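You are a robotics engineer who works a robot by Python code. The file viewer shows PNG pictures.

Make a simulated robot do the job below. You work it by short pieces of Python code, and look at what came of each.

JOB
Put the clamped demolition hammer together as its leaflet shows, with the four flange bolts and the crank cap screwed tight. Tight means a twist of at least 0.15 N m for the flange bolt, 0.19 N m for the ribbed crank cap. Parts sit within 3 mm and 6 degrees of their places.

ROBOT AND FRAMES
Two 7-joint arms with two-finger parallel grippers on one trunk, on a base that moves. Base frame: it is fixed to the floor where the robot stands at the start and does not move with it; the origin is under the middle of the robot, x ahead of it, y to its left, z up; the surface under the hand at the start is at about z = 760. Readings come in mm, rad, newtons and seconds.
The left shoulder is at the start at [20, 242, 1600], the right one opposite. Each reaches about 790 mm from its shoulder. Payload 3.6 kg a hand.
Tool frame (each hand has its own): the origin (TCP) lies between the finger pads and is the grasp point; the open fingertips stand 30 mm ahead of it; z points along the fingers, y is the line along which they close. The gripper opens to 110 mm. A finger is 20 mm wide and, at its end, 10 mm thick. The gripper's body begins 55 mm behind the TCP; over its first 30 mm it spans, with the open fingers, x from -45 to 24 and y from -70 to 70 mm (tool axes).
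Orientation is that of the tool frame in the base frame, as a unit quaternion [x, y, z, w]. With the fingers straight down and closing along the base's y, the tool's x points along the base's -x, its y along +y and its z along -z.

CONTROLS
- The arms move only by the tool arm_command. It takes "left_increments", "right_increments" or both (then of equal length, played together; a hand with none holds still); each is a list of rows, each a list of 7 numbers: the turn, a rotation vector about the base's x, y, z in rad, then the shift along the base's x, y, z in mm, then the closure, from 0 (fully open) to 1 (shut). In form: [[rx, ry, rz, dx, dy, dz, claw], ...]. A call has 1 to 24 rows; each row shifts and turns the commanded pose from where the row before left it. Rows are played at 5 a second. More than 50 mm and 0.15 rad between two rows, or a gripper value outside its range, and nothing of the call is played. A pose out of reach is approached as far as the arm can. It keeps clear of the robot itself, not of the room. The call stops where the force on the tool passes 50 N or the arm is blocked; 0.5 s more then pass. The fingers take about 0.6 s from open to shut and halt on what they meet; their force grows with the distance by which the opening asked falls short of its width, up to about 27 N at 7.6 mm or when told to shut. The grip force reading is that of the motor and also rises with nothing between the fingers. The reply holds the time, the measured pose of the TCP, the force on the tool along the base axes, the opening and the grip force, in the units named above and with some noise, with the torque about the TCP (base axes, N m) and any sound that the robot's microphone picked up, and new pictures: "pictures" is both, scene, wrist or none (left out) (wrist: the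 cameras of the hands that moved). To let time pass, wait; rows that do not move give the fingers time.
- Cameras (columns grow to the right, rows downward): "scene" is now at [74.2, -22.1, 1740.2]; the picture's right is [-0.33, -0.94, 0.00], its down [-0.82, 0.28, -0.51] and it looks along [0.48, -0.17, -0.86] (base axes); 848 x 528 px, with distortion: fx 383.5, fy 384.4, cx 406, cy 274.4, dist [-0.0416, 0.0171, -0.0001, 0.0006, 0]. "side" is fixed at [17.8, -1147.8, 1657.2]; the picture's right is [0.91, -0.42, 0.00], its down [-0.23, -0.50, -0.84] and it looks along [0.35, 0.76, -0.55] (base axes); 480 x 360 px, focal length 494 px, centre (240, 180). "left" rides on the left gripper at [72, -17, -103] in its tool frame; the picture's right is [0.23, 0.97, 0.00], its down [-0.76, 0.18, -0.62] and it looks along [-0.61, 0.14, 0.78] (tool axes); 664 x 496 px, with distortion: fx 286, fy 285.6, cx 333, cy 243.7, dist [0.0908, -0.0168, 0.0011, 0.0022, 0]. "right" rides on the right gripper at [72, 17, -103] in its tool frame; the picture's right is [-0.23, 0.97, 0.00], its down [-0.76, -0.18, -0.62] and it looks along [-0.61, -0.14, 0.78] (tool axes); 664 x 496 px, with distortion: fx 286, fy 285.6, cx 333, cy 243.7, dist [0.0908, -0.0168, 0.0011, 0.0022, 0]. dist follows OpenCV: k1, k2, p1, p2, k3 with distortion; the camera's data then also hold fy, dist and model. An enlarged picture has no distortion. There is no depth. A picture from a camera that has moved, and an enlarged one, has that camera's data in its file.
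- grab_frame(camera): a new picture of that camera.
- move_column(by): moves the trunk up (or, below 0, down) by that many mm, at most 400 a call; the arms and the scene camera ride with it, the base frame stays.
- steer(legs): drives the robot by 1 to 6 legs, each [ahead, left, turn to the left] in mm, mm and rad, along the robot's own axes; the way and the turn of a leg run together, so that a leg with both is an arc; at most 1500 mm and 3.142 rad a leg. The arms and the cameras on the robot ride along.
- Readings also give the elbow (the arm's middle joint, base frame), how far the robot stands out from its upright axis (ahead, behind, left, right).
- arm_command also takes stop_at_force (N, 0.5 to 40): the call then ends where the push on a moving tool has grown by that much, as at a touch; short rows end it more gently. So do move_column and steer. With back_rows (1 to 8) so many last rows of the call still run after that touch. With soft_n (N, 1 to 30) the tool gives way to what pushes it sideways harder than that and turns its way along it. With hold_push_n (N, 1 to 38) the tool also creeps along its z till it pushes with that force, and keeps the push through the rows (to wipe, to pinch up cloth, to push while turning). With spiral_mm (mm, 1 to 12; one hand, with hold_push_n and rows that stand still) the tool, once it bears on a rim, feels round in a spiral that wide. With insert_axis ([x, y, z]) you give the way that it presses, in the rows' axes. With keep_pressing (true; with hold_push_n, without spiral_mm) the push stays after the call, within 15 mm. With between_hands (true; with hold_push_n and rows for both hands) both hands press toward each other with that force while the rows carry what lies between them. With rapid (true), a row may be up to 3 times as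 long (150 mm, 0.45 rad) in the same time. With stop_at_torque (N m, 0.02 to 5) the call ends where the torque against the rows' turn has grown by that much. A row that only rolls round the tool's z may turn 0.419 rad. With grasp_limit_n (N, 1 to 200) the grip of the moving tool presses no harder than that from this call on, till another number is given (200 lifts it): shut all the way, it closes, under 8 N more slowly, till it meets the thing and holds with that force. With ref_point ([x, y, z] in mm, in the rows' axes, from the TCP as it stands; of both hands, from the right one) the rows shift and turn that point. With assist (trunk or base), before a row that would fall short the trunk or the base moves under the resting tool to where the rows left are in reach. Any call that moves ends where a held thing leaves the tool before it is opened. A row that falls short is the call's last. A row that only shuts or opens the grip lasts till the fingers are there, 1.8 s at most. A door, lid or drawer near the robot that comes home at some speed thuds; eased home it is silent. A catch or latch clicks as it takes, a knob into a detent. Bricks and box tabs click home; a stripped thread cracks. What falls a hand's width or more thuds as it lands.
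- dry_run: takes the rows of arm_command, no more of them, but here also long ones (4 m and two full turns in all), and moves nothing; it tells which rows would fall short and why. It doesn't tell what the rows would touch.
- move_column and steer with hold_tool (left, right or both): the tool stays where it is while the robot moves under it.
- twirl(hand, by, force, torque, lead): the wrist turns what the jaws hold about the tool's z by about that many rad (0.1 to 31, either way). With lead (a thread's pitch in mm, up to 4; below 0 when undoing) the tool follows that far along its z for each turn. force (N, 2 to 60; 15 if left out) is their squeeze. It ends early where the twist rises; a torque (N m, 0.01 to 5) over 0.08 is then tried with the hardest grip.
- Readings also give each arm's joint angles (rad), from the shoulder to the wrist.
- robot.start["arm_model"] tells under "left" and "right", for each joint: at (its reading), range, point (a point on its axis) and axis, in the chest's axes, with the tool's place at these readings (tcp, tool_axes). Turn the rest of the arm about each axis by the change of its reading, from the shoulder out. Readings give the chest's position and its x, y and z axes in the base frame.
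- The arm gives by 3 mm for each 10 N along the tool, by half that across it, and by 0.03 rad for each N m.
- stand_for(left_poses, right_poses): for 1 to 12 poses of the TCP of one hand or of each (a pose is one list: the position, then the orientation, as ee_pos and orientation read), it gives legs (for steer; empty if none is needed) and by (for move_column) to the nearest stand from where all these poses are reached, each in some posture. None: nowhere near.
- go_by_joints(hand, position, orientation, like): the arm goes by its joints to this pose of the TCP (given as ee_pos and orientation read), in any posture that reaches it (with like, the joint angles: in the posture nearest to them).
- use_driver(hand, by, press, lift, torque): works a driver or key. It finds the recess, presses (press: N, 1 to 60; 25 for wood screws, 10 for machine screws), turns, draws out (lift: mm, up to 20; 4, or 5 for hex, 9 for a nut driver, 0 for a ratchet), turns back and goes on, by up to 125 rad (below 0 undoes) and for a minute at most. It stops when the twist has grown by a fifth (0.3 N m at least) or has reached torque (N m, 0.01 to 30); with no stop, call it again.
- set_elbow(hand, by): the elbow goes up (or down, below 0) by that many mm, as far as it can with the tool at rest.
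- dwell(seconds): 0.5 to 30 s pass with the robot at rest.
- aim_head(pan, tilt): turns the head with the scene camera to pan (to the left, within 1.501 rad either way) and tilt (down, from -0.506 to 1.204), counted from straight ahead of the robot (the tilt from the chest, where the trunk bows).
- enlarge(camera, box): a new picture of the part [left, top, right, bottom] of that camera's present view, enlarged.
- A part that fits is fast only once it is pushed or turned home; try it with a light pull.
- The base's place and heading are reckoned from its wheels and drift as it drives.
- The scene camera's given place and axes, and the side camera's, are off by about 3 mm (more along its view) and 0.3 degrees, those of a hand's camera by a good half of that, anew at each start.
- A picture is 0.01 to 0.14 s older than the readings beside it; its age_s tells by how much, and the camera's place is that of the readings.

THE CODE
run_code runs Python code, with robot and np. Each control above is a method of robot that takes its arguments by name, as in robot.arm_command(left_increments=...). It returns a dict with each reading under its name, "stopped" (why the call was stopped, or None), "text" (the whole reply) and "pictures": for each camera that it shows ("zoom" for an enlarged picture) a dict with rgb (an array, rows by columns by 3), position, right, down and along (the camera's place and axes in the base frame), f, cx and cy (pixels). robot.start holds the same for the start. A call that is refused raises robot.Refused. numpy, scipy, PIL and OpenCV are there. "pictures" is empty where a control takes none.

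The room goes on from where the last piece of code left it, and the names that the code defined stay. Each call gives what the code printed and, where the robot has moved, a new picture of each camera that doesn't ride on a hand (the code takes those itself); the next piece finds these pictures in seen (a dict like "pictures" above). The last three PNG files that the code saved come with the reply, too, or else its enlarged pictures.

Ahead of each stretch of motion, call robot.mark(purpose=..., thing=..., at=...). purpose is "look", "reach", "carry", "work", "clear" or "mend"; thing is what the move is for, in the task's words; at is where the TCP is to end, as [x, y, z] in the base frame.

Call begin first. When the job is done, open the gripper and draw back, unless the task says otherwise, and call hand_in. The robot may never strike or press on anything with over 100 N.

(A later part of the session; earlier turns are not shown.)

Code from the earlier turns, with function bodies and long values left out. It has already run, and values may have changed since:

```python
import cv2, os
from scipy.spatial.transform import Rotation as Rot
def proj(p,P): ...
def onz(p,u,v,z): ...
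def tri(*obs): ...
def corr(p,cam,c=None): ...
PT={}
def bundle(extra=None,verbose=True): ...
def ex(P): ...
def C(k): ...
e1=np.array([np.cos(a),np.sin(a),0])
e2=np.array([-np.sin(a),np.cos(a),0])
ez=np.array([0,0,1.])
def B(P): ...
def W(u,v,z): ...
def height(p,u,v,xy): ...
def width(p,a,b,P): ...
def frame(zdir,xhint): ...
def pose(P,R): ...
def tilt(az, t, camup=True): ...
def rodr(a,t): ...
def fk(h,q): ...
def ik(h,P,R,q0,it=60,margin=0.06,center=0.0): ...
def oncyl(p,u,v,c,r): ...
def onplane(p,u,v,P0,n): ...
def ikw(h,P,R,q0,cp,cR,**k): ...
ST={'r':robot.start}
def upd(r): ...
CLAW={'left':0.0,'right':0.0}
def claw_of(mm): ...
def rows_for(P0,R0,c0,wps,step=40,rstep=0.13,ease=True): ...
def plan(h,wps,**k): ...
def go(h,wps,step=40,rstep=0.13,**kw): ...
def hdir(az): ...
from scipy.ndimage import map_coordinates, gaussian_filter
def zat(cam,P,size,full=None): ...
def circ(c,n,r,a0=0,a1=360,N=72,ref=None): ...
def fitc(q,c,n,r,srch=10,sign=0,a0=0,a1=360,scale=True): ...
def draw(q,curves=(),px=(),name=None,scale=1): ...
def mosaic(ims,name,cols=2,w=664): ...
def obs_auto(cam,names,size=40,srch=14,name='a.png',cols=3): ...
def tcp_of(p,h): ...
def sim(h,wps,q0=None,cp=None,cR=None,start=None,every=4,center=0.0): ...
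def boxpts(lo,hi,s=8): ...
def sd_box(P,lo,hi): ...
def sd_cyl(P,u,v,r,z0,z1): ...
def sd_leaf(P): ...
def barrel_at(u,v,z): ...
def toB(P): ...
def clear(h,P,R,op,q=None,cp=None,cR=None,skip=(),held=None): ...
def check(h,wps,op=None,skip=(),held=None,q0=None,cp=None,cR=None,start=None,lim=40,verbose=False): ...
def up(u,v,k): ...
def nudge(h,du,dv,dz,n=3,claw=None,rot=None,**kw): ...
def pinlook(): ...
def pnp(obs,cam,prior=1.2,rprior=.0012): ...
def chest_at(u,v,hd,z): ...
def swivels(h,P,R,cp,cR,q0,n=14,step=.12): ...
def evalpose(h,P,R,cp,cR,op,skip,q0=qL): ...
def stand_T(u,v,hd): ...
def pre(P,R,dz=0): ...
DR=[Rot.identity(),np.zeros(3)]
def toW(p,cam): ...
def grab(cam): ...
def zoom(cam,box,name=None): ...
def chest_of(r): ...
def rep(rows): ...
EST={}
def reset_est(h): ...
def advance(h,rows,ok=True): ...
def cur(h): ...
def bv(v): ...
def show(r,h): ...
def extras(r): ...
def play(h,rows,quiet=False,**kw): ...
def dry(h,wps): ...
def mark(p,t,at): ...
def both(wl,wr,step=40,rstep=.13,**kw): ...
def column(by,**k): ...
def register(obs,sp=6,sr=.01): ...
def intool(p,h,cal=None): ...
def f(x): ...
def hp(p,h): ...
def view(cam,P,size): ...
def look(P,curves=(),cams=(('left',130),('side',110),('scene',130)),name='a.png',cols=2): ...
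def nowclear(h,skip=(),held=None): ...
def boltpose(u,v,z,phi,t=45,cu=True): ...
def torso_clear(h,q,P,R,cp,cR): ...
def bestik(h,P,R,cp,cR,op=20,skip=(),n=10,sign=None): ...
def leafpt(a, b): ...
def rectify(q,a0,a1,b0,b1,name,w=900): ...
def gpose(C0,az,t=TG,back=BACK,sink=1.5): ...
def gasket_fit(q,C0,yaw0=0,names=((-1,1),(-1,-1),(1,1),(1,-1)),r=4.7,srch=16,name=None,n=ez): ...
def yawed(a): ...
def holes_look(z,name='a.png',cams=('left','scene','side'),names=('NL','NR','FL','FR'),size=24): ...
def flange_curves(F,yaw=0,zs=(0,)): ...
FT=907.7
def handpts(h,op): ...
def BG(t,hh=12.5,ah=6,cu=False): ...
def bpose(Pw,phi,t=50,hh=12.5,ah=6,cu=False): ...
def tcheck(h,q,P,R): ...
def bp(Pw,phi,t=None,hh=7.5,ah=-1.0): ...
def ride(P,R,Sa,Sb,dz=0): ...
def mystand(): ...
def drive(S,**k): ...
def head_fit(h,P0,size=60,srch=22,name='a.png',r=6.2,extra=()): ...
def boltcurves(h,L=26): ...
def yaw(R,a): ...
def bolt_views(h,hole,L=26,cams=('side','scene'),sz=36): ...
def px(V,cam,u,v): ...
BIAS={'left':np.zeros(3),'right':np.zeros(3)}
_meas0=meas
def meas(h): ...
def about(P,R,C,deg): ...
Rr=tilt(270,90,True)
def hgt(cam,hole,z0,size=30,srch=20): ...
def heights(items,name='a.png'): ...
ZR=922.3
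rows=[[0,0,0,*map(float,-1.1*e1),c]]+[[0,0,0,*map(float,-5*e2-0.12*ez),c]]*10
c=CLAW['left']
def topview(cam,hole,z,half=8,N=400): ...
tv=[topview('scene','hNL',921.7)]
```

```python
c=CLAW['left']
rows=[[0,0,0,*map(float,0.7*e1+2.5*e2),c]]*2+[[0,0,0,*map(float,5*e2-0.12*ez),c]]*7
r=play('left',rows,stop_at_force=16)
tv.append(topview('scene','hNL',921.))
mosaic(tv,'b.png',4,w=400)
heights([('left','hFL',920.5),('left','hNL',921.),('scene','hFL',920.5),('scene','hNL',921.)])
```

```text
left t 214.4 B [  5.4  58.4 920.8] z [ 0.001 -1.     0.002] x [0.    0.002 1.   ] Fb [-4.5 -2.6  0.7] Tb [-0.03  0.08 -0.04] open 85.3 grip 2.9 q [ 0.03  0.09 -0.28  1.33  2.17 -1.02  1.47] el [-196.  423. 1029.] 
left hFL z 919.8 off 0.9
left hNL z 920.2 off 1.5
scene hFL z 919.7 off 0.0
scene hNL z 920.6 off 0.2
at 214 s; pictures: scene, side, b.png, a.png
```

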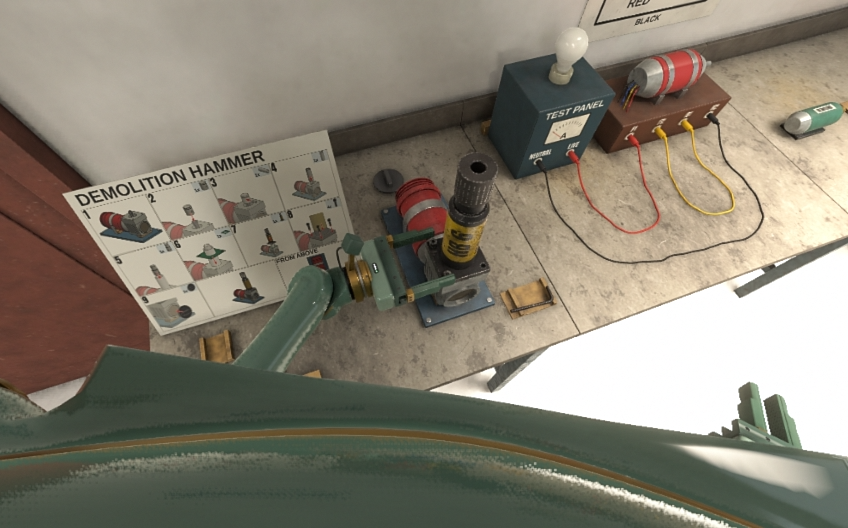

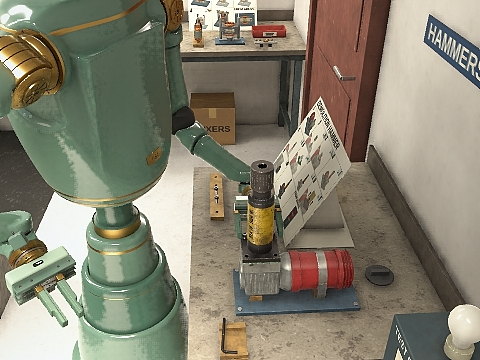

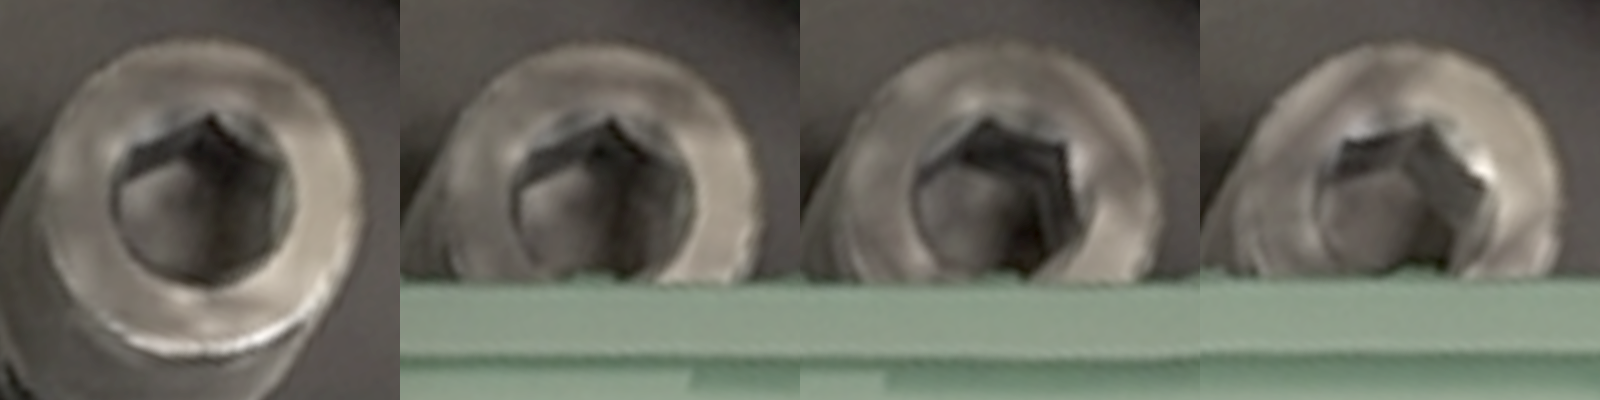

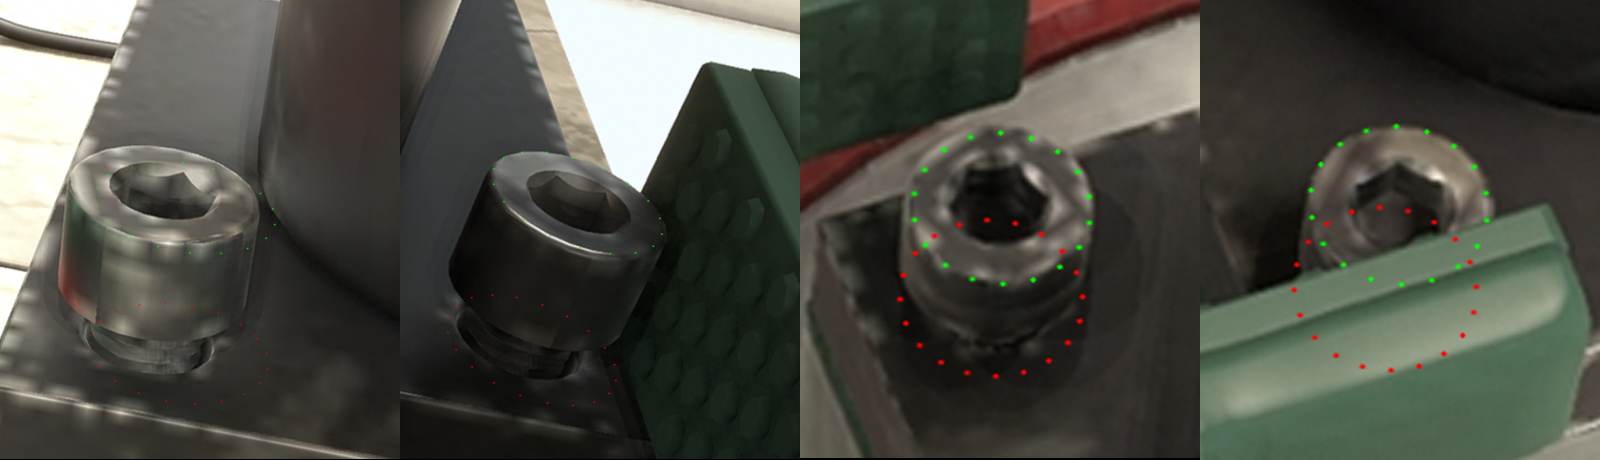

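```python
mark('work','flange bolt',W(5,58,ZR-1))
c=claw_of(80)
def shift(du,dz,c,n=2): return [[0,0,0,*map(float,(du*e1+dz*ez)/n),c]]*n
def stroke(dv,dz,c,n=6): return [[0,0,0,*map(float,(dv*e2+dz*ez)/n),c]]*n
rows=shift(-10.4,1.2,c)+stroke(-50,-1.1,c)+shift(9.7,1.1,c)+stroke(50,-1.1,c)+shift(-9.7,1.1,c)+stroke(-50,-1.1,c)
r=play('left',rows)
r=play('left',shift(9.7,1.1,c)+stroke(50,-1.1,c))
heights([('left','hFL',917.5),('left','hNL',917.7),('scene','hFL',917),('scene','hNL',917.7)])
```

```text
left t 219.6 B [ -3.6   9.  921. ] z [ 0.001 -1.     0.002] x [0.001 0.002 1.   ] Fb [ 5.6  0.9 -1.6] Tb [-0.01  0.07 -0.11] open 81.0 grip 3.0 q [ 0.1  -0.   -0.32  1.24  2.12 -0.96  1.43] el [-193.  388. 1027.] 
left t 221.7 B [  4.8  58.3 920.9] z [-0.001 -1.     0.002] x [0.001 0.002 1.   ] Fb [-7.5 -0.8  1.5] Tb [-0.02  0.11 -0.1 ] open 81.5 grip 3.3 q [ 0.03  0.09 -0.29  1.33  2.18 -1.01  1.47] el [-194.  426. 1026.] 
left hFL z 918.2 off 1.3
left hNL z 916.9 off 2.1
scene hFL z 917.9 off 0.1
scene hNL z 918.1 off 0.2
at 222 s; pictures: scene, side, a.png
```

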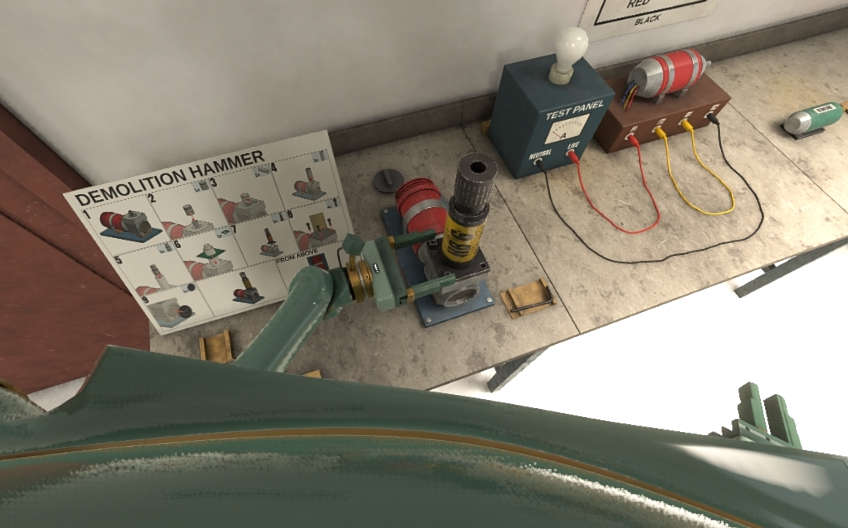

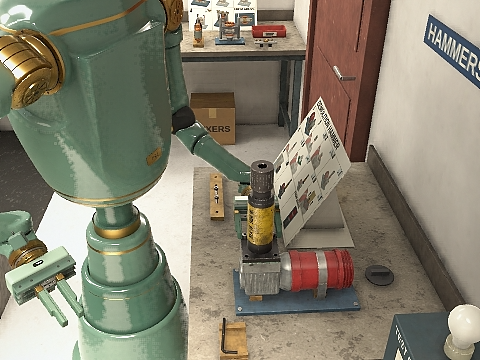

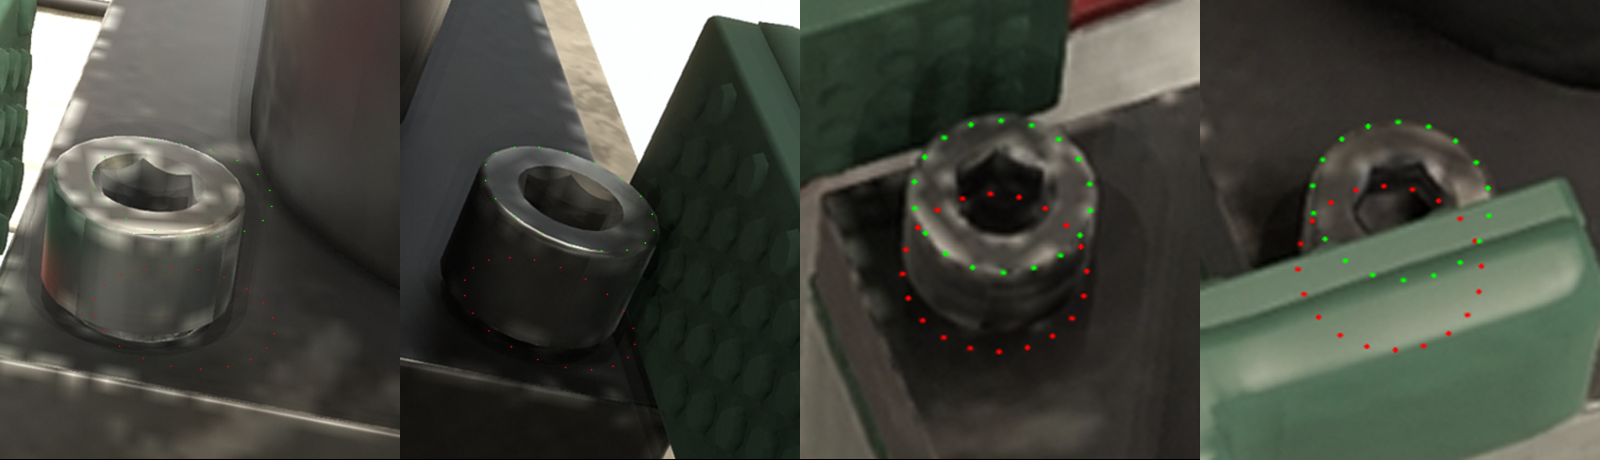

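```python
rows=shift(-11.2,1.0,c)+stroke(-50,-1.1,c)+shift(11.2,1.1,c)+stroke(50,-1.1,c)+shift(-11.2,1.1,c)+stroke(-50,-1.1,c)
r=play('left',rows)
r=play('left',shift(11.2,1.1,c)+stroke(50,-1.1,c))
heights([('left','hFL',916.5),('left','hNL',915.7),('scene','hFL',915.3),('scene','hNL',915.7),('side','hNL',915.7)])
```

```text
est off by [6.164 0.709 0.443]
left t 227.0 B [ -1.   11.2 921.3] z [ 0.008 -1.     0.   ] x [-0.003  0.     1.   ] Fb [ 8.3  5.1 -0.6] Tb [ 0.04 -0.05 -0.07] open 81.8 grip 5.1 q [ 0.09 -0.01 -0.31  1.25  2.1  -0.95  1.43] el [-193.  388. 1028.] 
est off by [-9.547 -1.173 -1.099]
left t 229.0 B [  1.8  56.6 920.2] z [-0.001 -1.     0.004] x [0.003 0.004 1.   ] Fb [-6.7 -3.4  0. ] Tb [-0.04  0.09 -0.02] open 81.2 grip 3.4 q [ 0.03  0.09 -0.28  1.33  2.17 -1.02  1.47] el [-195.  425. 1027.] 
left hFL z 916.4 off 0.9
left hNL z 916.2 off 0.1
scene hFL z 916.1 off 0.0
scene hNL z 916.8 off 0.3
side hNL z 915.5 off 0.1
at 229 s; pictures: scene, side, a.png
```

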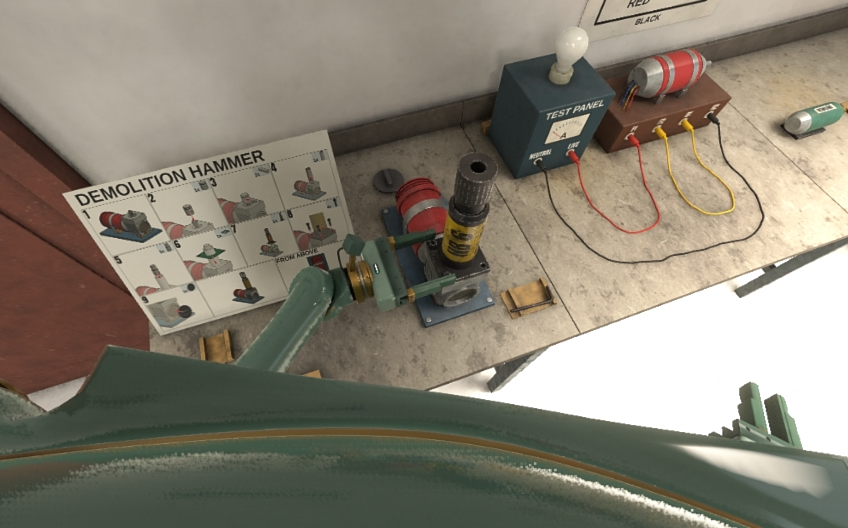

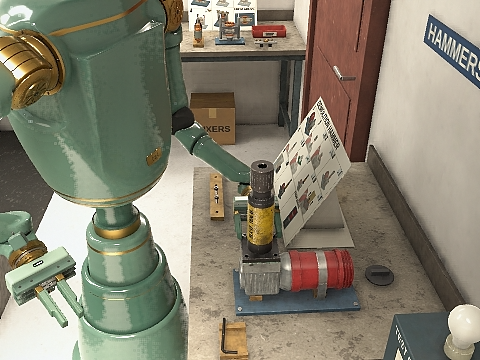

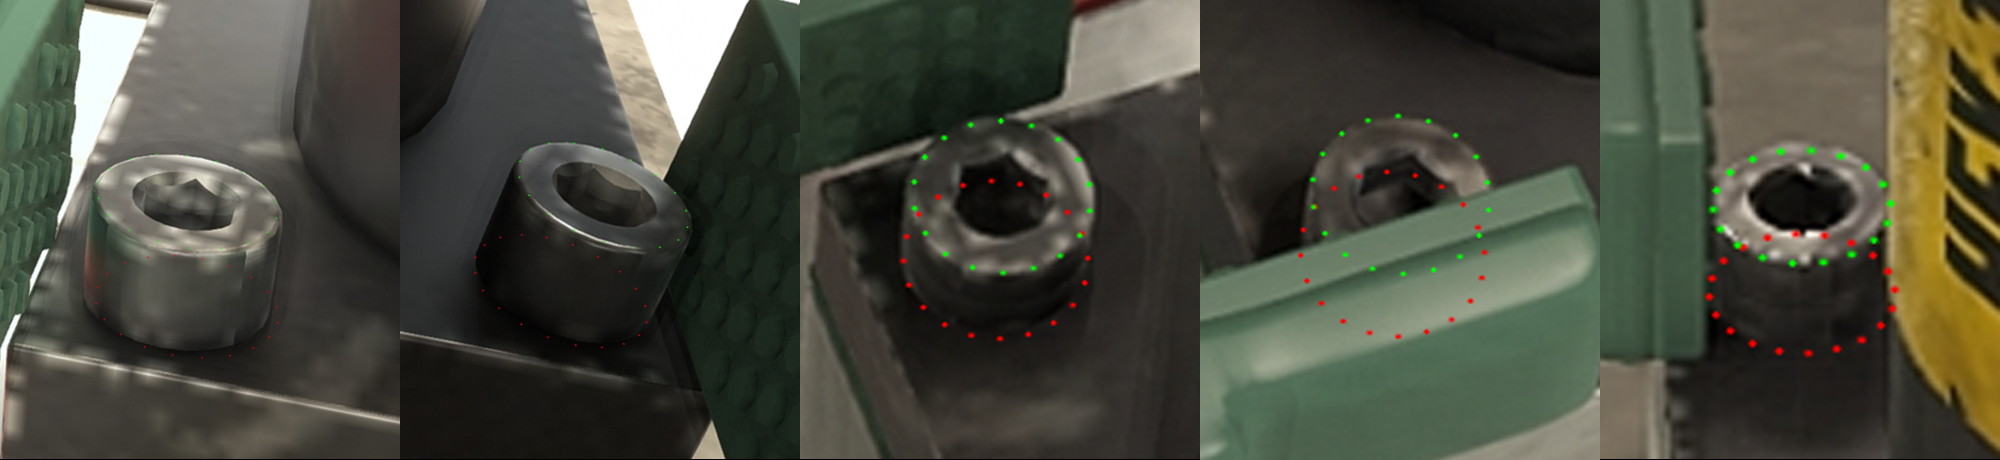

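```python
def pinch(hole,phi,ah=4.5,z=920.3,t=90):
    R=tilt(phi+180,t,True); C=np.r_[PT[hole][:2],z]; return C-R.as_matrix()[:,2]*(30-ah),R
for hole,ph in (('hNL',(120,112,100,85,80)),('hFL',(100,95,85,75,70,65))):
    for p in ph:
        P,R=pinch(hole,p); r=ST['r']; cp,cR=chest_of(r); q=np.array(r['left_joint angles'])
        P0,R0=cur('left')
        for f in np.linspace(0,1,8)[1:]:
            q,e=ikw('left',P0+f*(P-P0),Rot.from_rotvec(f*(R*R0.inv()).as_rotvec())*R0,q,cp,cR)
        cl=clear('left',P,R,17,q,cp,cR)
        print(hole,p,'e %.3f'%e,q.round(2),'el',B(cp+cR@fk('left',q)[2][3]).round(),[(round(d,1),k,n) for d,k,n in cl[:4]])
for p in (112,118,125): dry('left',[(W(0,80,921),Rr,None),(*pinch('hNL',p,-12),None),(*pinch('hNL',p),None)])
```

```text
hNL 120 e 0.000 [-0.35 -0.31 -0.11  1.54  2.06 -0.68  0.99] el [-348.  372. 1055.] [(2.6, 'fing', 'barrel'), (17.3, 'fing', 'house'), (55.7, 'fing', 'motor'), (67.0, 'body', 'barrel')]
hNL 112 e 0.000 [-0.29 -0.17 -0.17  1.54  2.03 -0.71  1.16] el [-318.  399. 1041.] [(2.6, 'fing', 'barrel'), (17.3, 'fing', 'house'), (55.1, 'fing', 'motor'), (67.6, 'body', 'barrel')]
hNL 100 e 0.000 [-0.18 -0.02 -0.24  1.5   2.06 -0.83  1.34] el [-269.  426. 1030.] [(2.6, 'fing', 'barrel'), (17.3, 'fing', 'house'), (55.0, 'fing', 'motor'), (69.0, 'body', 'barrel')]
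hNL 85 e 0.000 [-0.01  0.11 -0.33  1.38  2.17 -1.06  1.5 ] el [-206.  436. 1028.] [(1.9, 'fing', 'barrel'), (17.3, 'fing', 'house'), (47.9, 'fing', 'motor'), (64.2, 'body', 'barrel')]
hNL 80 e 0.000 [ 0.05  0.14 -0.36  1.33  2.22 -1.15  1.54] el [-186.  434. 1029.] [(0.8, 'fing', 'barrel'), (17.3, 'fing', 'house'), (46.1, 'fing', 'motor'), (57.6, 'body', 'barrel')]
hFL 100 e 0.000 [-0.01  0.03 -0.21  1.35  2.12 -0.88  1.4 ] el [-214.  415. 1027.] [(0.9, 'fing', 'barrel'), (17.3, 'fing', 'house'), (31.5, 'fing', 'motor'), (57.7, 'body', 'barrel')]
hFL 95 e 0.000 [ 0.04  0.07 -0.24  1.31  2.16 -0.97  1.44] el [-194.  418. 1028.] [(2.0, 'fing', 'barrel'), (17.3, 'fing', 'house'), (32.0, 'fing', 'motor'), (60.9, 'body', 'leaf')]
hFL 85 e 0.001 [ 0.16  0.13 -0.29  1.18  2.26 -1.16  1.52] el [-154.  416. 1035.] [(2.6, 'fing', 'barrel'), (17.3, 'fing', 'house'), (32.0, 'fing', 'motor'), (43.1, 'body', 'leaf')]
hFL 75 e 0.000 [ 0.3   0.15 -0.35  1.01  2.37 -1.37  1.57] el [-115.  404. 1047.] [(2.6, 'fing', 'barrel'), (16.7, 'wrist', 'leaf'), (17.3, 'fing', 'house'), (23.2, 'body', 'leaf')]
hFL 70 e 0.000 [ 0.38  0.15 -0.38  0.9   2.42 -1.49  1.59] el [ -96.  392. 1056.] [(1.2, 'wrist', 'leaf'), (2.6, 'fing', 'barrel'), (14.5, 'body', 'leaf'), (16.3, 'fore', 'leaf')]
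hFL 65 e 0.000 [ 0.47  0.14 -0.41  0.77  2.47 -1.62  1.61] el [ -77.  377. 1067.] [(-13.8, 'wrist', 'leaf'), (1.3, 'fore', 'leaf'), (2.6, 'fing', 'barrel'), (14.1, 'body', 'leaf')]
2 every row is in reach
2 every row is in reach
2 left hand would fall short: row 2 (row 2: the arm would meet the robot's body; short by 9.0 mm and 0.105 rad; another posture of the arm reaches the last pose; with assist the robot looks for a place from which the rows are in reach)
at 229 s; pictures: scene, side
```

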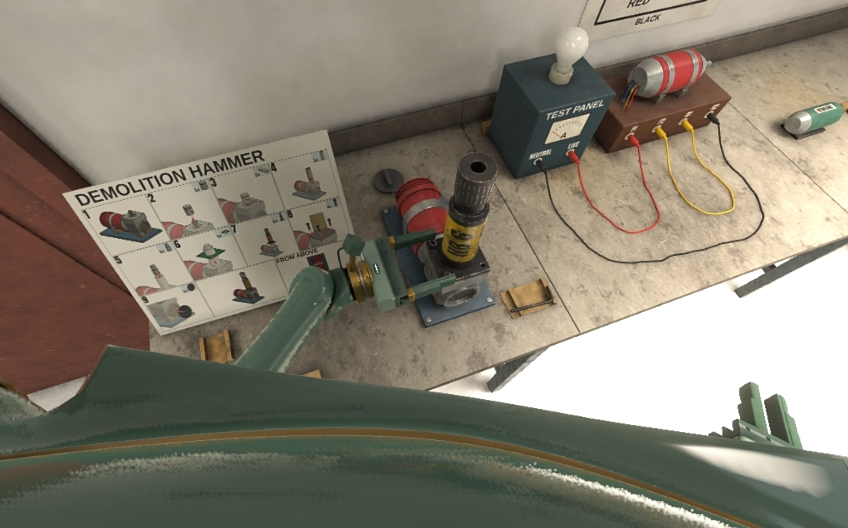

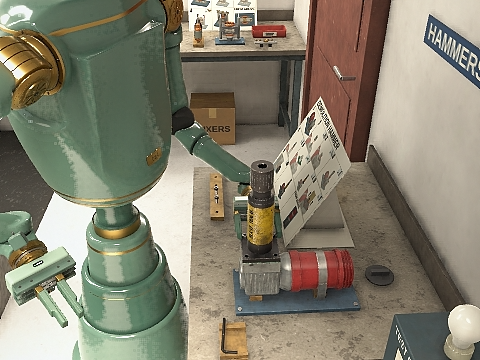

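```python
Pg,Rg=pinch('hNL',112)
mark('reach','flange bolt',Pg)
r=play('left',[[0,0,0,*map(float,-4.5*e1+3*e2+1*ez),claw_of(84)]],quiet=True); reset_est('left')
Pp,_=pinch('hNL',112,-10,z=921)
r=go('left',[(W(-6,78,922),Rr,claw_of(78)),(W(-36,78,922),tilt(285,90),claw_of(24),4),(Pp,Rg,claw_of(20),2)],step=15,rstep=.1)
def tipview(h,hole,z0=916.3,cams=('scene','side')):
    P,R=cur(h); o=ST['r'][h+'_opening']/2; ims=[]
    fp=[P+R.apply([x,s*y,30]) for x in(-10,10) for y in (o,o+10) for s in(-1,1)]
    C=np.r_[PT[hole][:2],z0]
    for cam in (h,*cams):
        q=view(cam,C,30); u,v=proj(q,C); sc=q['f']/((C-q['position'])@q['along']); w=int(sc*24*2)
        im=draw(q,[fp,circ(C,ez,6.4,N=16)],scale=2); ims.append(im[max(int(2*v)-w,0):int(2*v)+w,max(int(2*u)-w,0):int(2*u)+w])
    mosaic(ims,'a.png',len(ims),w=600)
    q=view(h,C,40); c1,s1,e,uv=fitc(q,C,ez,6.2,30,0,scale=False); T=onz(q,*c1,z0); print('head seen',B(T),'in tool',R.inv().apply(T-P).round(1),'rms',round(e,2))
    return T
T=tipview('left','hNL')
```

```text
left t 232.4 B [-48.3  70.1 920.9] z [ 0.375 -0.927 -0.001] x [-0.002 -0.001  1.   ] Fb [ 0.7 -0.4  0.5] Tb [0.   0.   0.05] open 20.2 grip 0.2 q [-0.31 -0.07 -0.26  1.57  2.16 -0.61  1.06] el [-309.  429. 1038.] 
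head seen [-30.6  32.1 916.3] in tool [-4.6 -2.2 41.9] rms 1.04
at 232 s; pictures: scene, side, a.png
```

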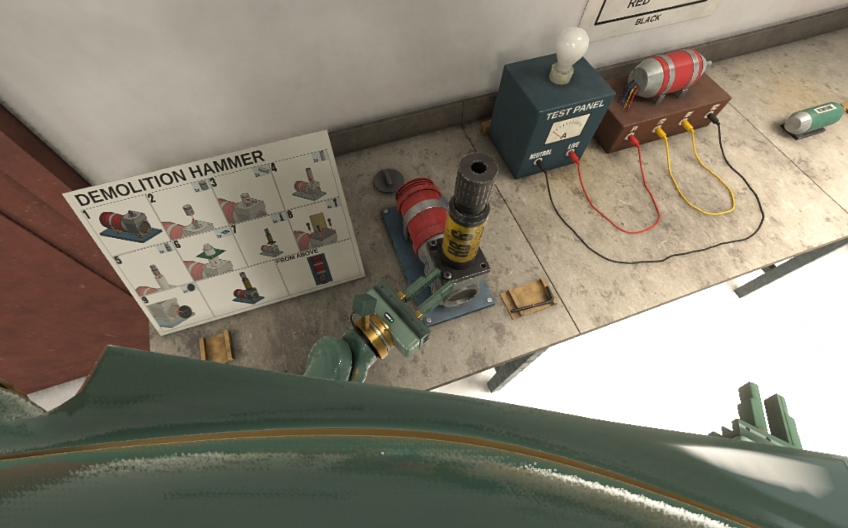

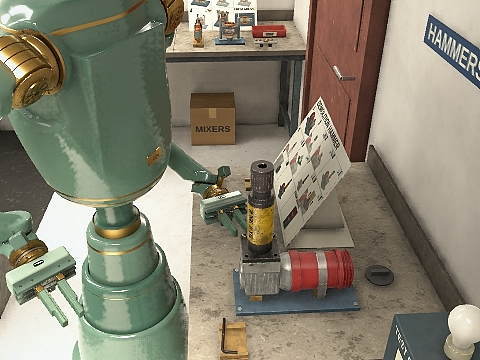

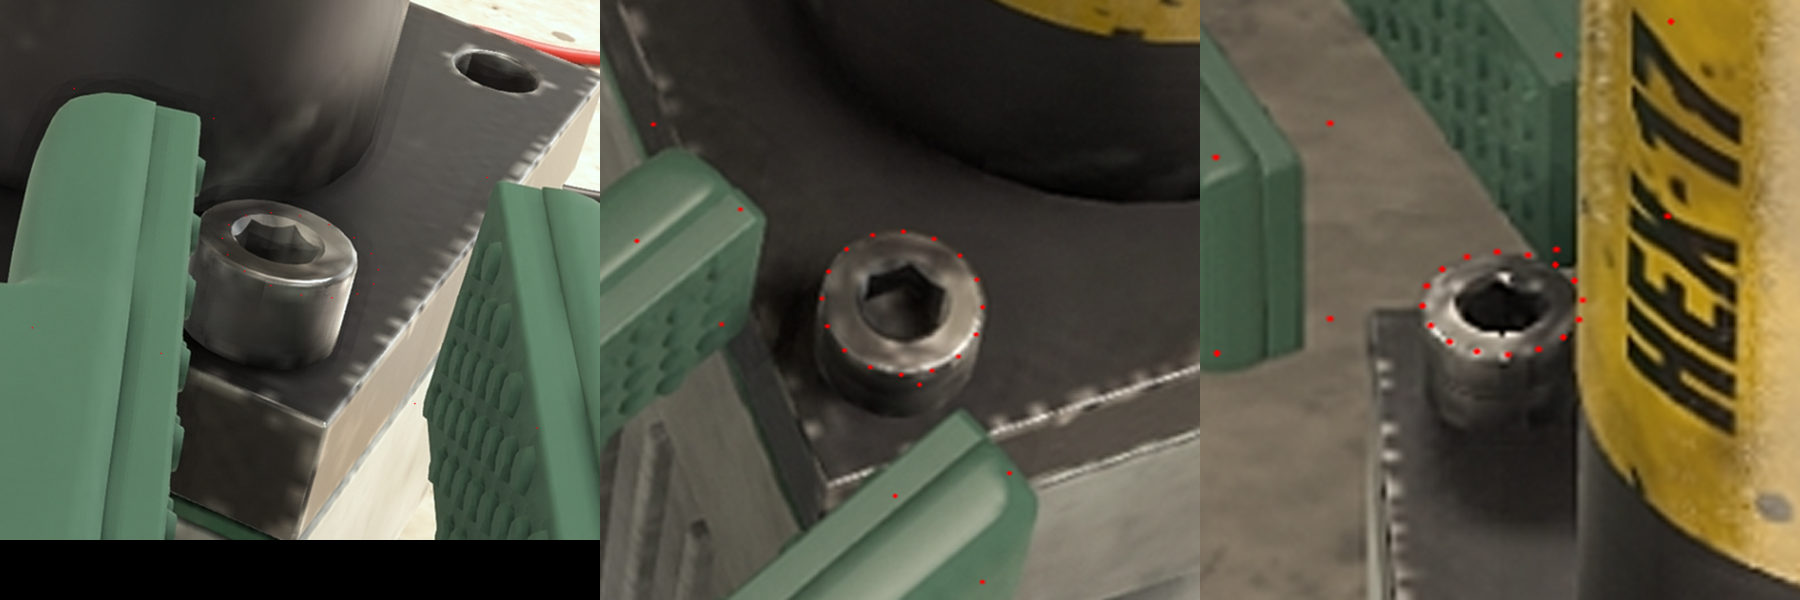

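```python
def fix(h,du,dv,dz):
    d=du*e1+dv*e2+dz*ez; EST[h][0]=EST[h][0]+d; EST[h][2]=0.4**2; BIAS[h]=EST[h][0]-_meas0(h)[0]; print('BIAS',bv(BIAS[h]))
fix('left',-1.9,-2.4,-1.3)
Pg,Rg=pinch('hNL',112,4.5,919.8)
Pm,_=pinch('hNL',112,-6,919.8)
mark('reach','flange bolt',Pg)
r=go('left',[(Pm,Rg,claw_of(19),1),(Pg,Rg,claw_of(19),2)],step=6,stop_at_force=6)
def tq(h,hole,r=None):
    r=r or ST['r']; P,R=cur(h); F=DR[0].apply(np.array(r[h+'_wrist_force'])) if False else np.array(r[h+'_wrist_force']); T=np.array(r[h+'_ft_torque'])
    C=np.r_[PT[hole][:2],912.5]; return (T+np.cross((P-C)/1000,F))[2]
print(tq('left','hNL'))
r=play('left',[[0,0,0,0,0,0,1.0]]+[[0,0,0,0,0,0,1.0]]*2,grasp_limit_n=200)
print(tq('left','hNL')); print(r['text'])
T=tipview('left','hNL')
```

```text
BIAS [-1.859  0.056 -0.989]
left t 233.7 B [-42.5  56.6 919.9] z [ 0.375 -0.927  0.002] x [-0.001  0.001  1.   ] Fb [-0.2  0.7  0.4] Tb [-0.01 -0.    0.  ] open 19.3 grip 0.2 q [-0.26 -0.07 -0.28  1.53  2.19 -0.59  1.03] el [-299.  420. 1035.] 
-0.002756457631539479
left t 234.7 B [-42.6  56.5 920.1] z [ 0.375 -0.927  0.001] x [0.001 0.001 1.   ] Fb [-1.6 -1.2 -0.2] Tb [ 0.06 -0.02 -0.02] open 12.3 grip 27.1 q [-0.26 -0.06 -0.3   1.54  2.18 -0.57  1.05] el [-296.  421. 1034.] 
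0.028261164781710663
t: 234.7
left_ee_pos: [410.0, -309.6, 921.2]
left_orientation: [0.504, -0.498, 0.499, 0.499]
left_wrist_force: [-1.9, -0.5, -0.2]
left_mean force: [-1.06, -0.01, -0.16]
left_ft_torque: [0.05, -0.04, -0.02]
left_opening: 12.3
left_finger_force: 27.1
left_joint angles: [-0.262, -0.063, -0.295, 1.541, 2.178, -0.574, 1.047]
left_elbow: [306.1, 123.3, 1033.6]
right_ee_pos: [-5.6, -467.9, 995.6]
right_orientation: [0.67, -0.471, 0.47, 0.328]
right_wrist_force: [-0.3, -0.3, -0.5]
right_mean force: [0.21, -0.18, 0.09]
right_ft_torque: [0.01, 0.0, 0.04]
right_opening: 20.3
right_finger_force: 0.0
right_joint angles: [-0.562, 1.401, -0.883, 2.306, 1.496, 1.806, 1.724]
right_elbow: [-240.5, -404.4, 1268.4]
left joints allow a turn about the tool's z of: [0.0, -2.443]
trunk travel left (down, up): [-454.0, 309.0]
robot x, y, heading: [163.0, -38.6, -0.861]
stands out: [399.0, 300.0, 298.0, 616.0]
chest position: [175.0, -51.1, 1341.6]
chest axes: [[0.6571, -0.7524, -0.0451], [0.7532, 0.6578, 0.0003], [0.0295, -0.0342, 0.999]]
head pan, tilt: [0.148, 1.098]
head seen [-33.2  33.2 916.3] in tool [-3.8 -0.1 25.1] rms 0.97
at 235 s; pictures: scene, side, a.png
```

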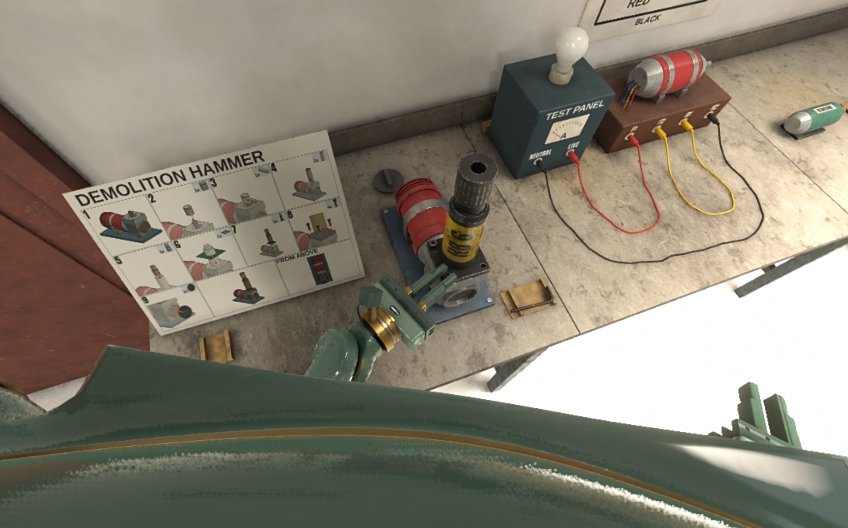

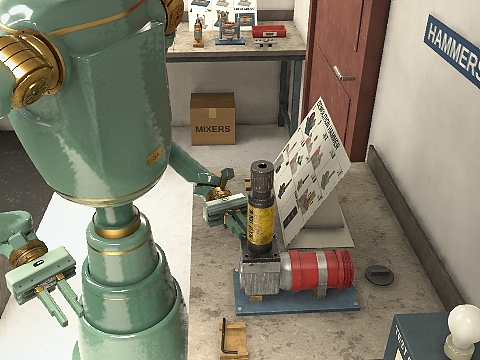

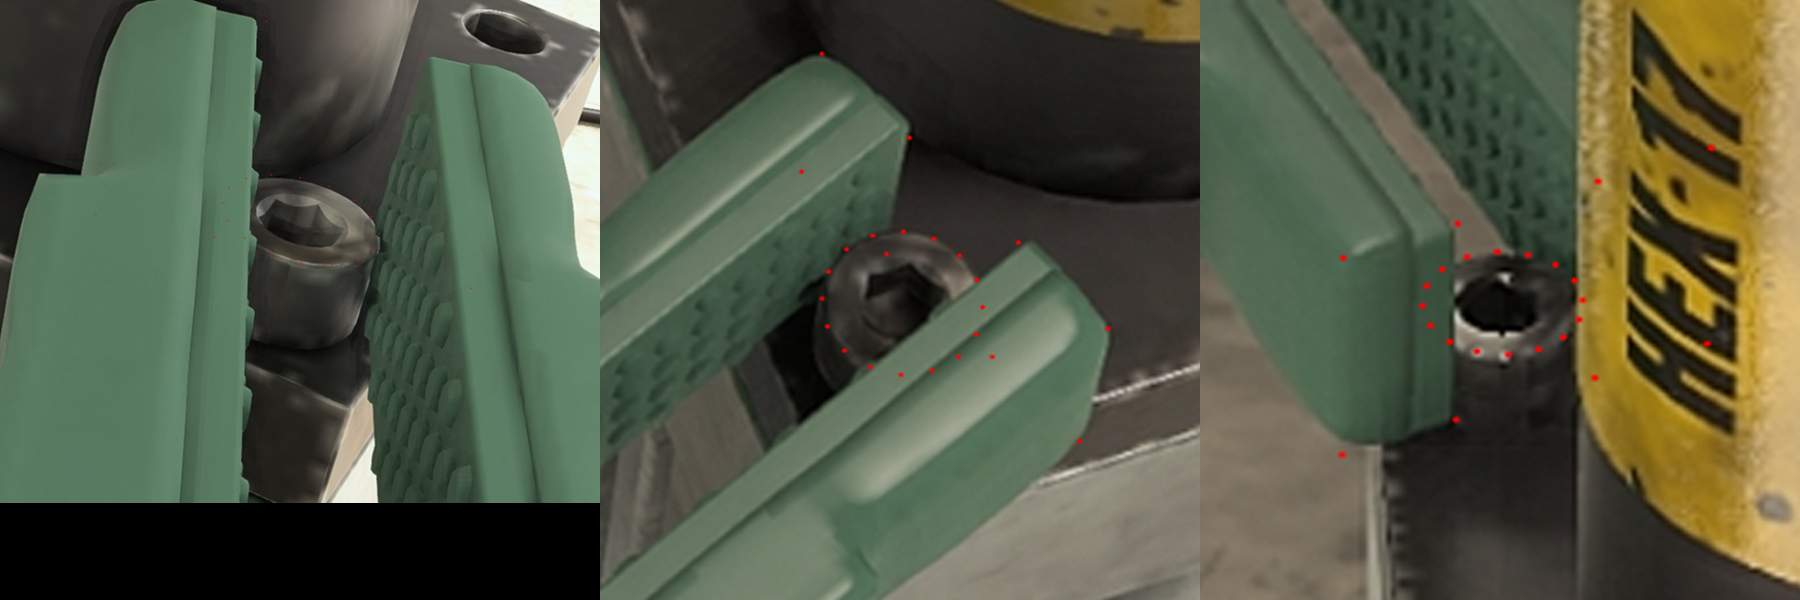

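```python
def twist(h,hole,deg,n=None,claw=None,hold=0,**kw):
    P,R=cur(h); C=np.r_[PT[hole][:2],P[2]] if isinstance(hole,str) else hole; n=n or int(np.ceil(abs(deg)/5)); rows=[]; p=P
    for i in range(n):
        pn=C+Rot.from_rotvec(np.radians(deg)*(i+1)/n*ez).apply(P-C); rows.append([0,0,float(np.radians(deg)/n),*map(float,pn-p),CLAW[h] if claw is None else claw]); p=pn
    return rows+[[0,0,0,0,0,0,rows[-1][6]]]*hold
def phi_of(h): z=bv(cur(h)[1].as_matrix()[:,2]); return np.degrees(np.arctan2(-z[1],-z[0]))%360
mark('work','flange bolt',pinch('hNL',84,4.5,919.8)[0])
r=play('left',twist('left','hNL',-14)); print(phi_of('left'),'twist',round(tq('left','hNL'),3))
g=robot.grab_frame(camera='left'); print(g.keys()); print(g['text'][:600])
T=tipview('left','hNL')
```

```text
left t 235.6 B [-36.9  57.9 920.2] z [ 0.14  -0.99  -0.001] x [ 0.002 -0.001  1.   ] Fb [-2.1 -3.6  0.2] Tb [ 0.    0.05 -0.11] open 11.9 grip 26.9 q [-0.12  0.12 -0.4   1.49  2.22 -0.7   1.26] el [-236.  455. 1034.] 
98.07461710136664 twist -0.043
dict_keys(['stopped', 'text', 'taken', 'pictures'])
taken
head seen [-33.3  33.5 916.3] in tool [-3.8 -0.1 24.7] rms 1.04
at 236 s; pictures: scene, side, a.png
```

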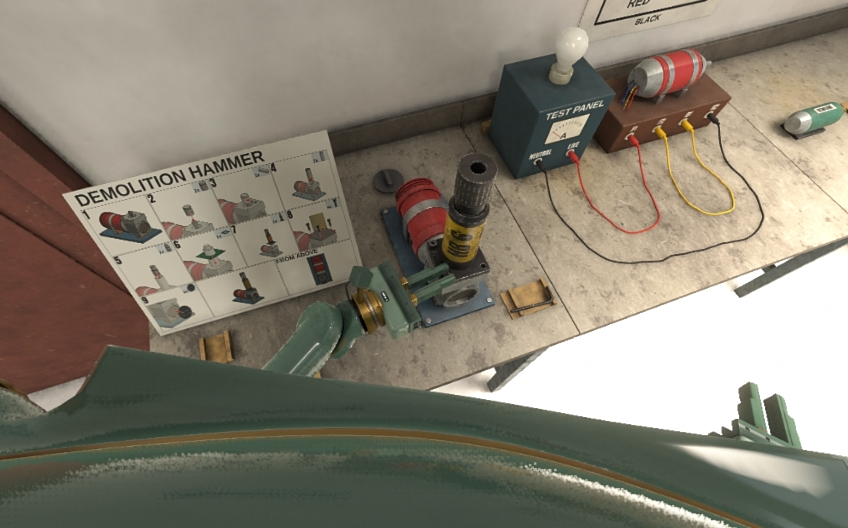

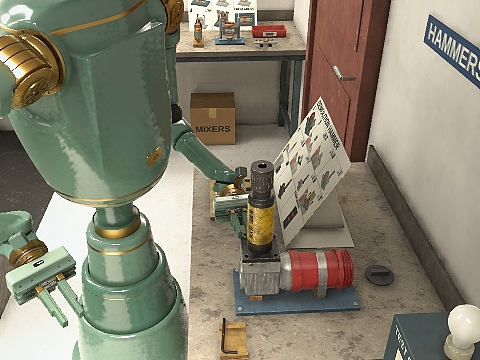

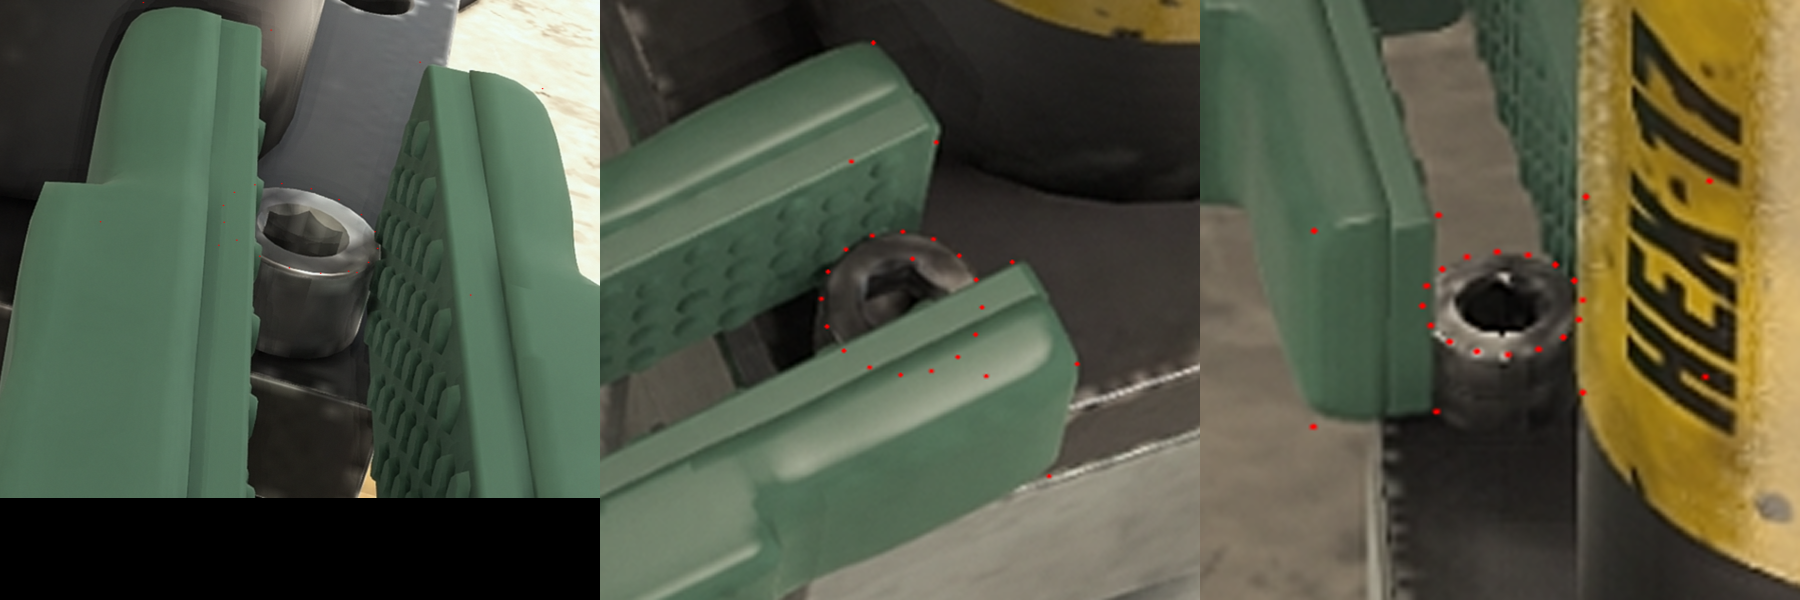

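```python
ims=[]
for cam,hole in (('left','hNL'),('side','hNL'),('scene','hFL')):
    C=np.r_[PT[hole][:2],FT+4]; q=view(cam,C,16); u,v=proj(q,C); sc=q['f']/((C-q['position'])@q['along']); w=int(sc*12*3)
    q=dict(q); q['rgb']=np.clip(255*(np.asarray(q['rgb'])/255.)**.6,0,255).astype(np.uint8)
    im=draw(q,[circ(np.r_[C[:2],FT],ez,6.5,N=16),circ(np.r_[C[:2],FT+8],ez,6.5,N=16)],scale=3); ims.append(im[max(int(3*v)-w,0):int(3*v)+w,max(int(3*u)-w,0):int(3*u)+w])
mosaic(ims,'a.png',3,w=650)
```

```text
at 236 s; pictures: a.png
```

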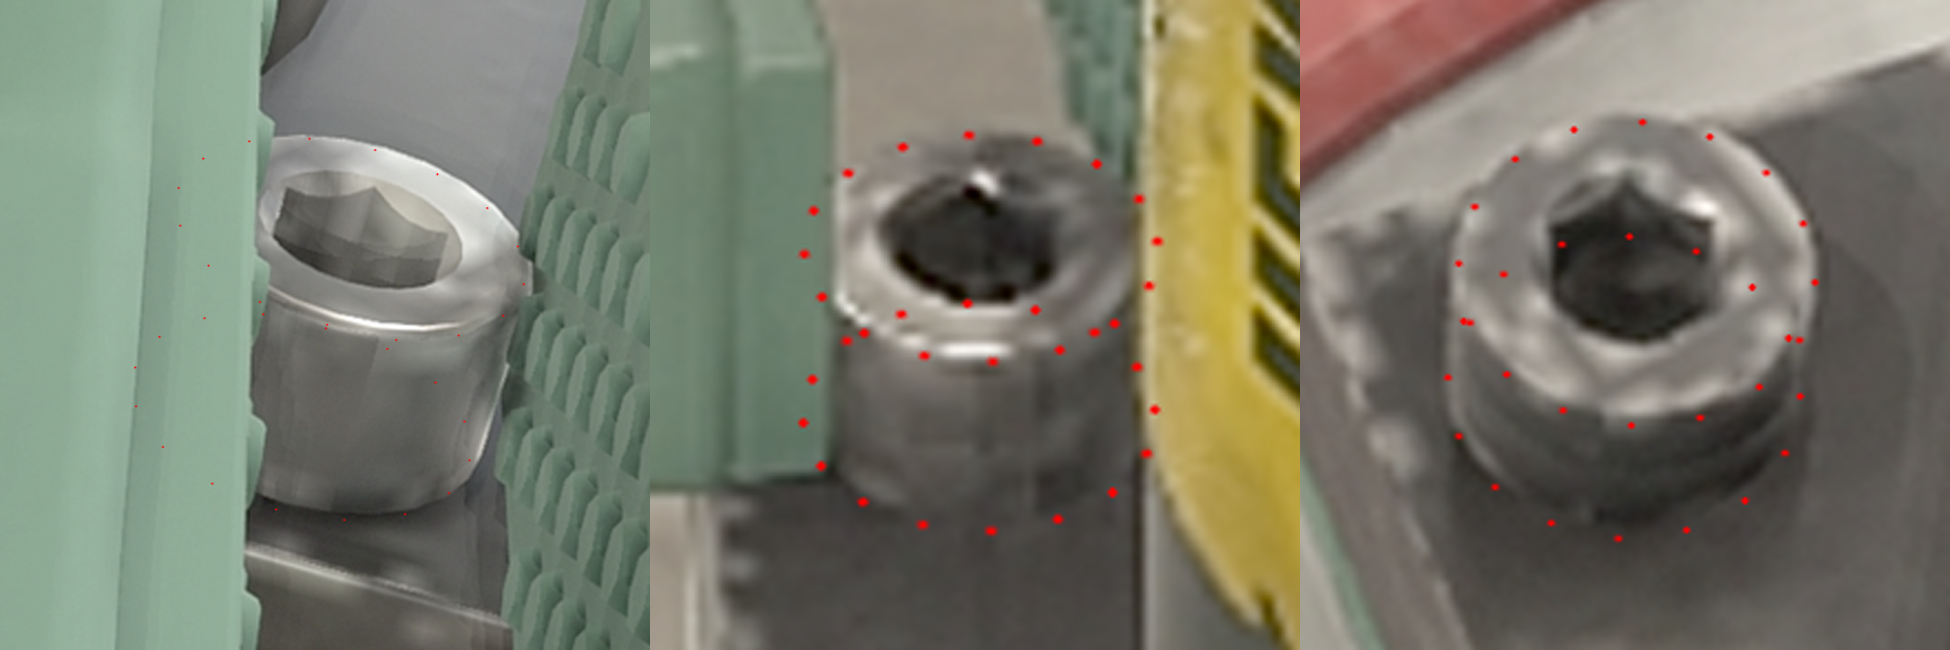

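```python
def hexang(cam,hole,z,show=None):
    im=topview(cam,hole,z); g=gaussian_filter(im.astype(float).mean(2),1.5); N=im.shape[0]; s=N/16; c0=(N-1)/2
    return im
tv=[topview('left','hNL',916.3),topview('scene','hNL',916.3)]
r=play('left',twist('left','hNL',-14,hold=2)); print(phi_of('left'),'twist',round(tq('left','hNL'),3),r.get('left_mean force'))
tv+=[topview('left','hNL',916.3),topview('scene','hNL',916.3)]
mosaic([tv[0],tv[2],tv[1],tv[3]],'b.png',4,w=400)
```

```text
left t 236.6 B [-30.8  58.2 920.2] z [-0.102 -0.995 -0.003] x [ 0.001 -0.003  1.   ] Fb [-2.5 -2.1 -0.3] Tb [0.05 0.02 0.  ] open 11.8 grip 26.4 q [ 0.04  0.23 -0.49  1.39  2.31 -0.92  1.41] el [-179.  461. 1033.] 
84.12366927668435 twist 0.059 [-3.19, -0.78, -0.06]
at 237 s; pictures: scene, side, b.png
```

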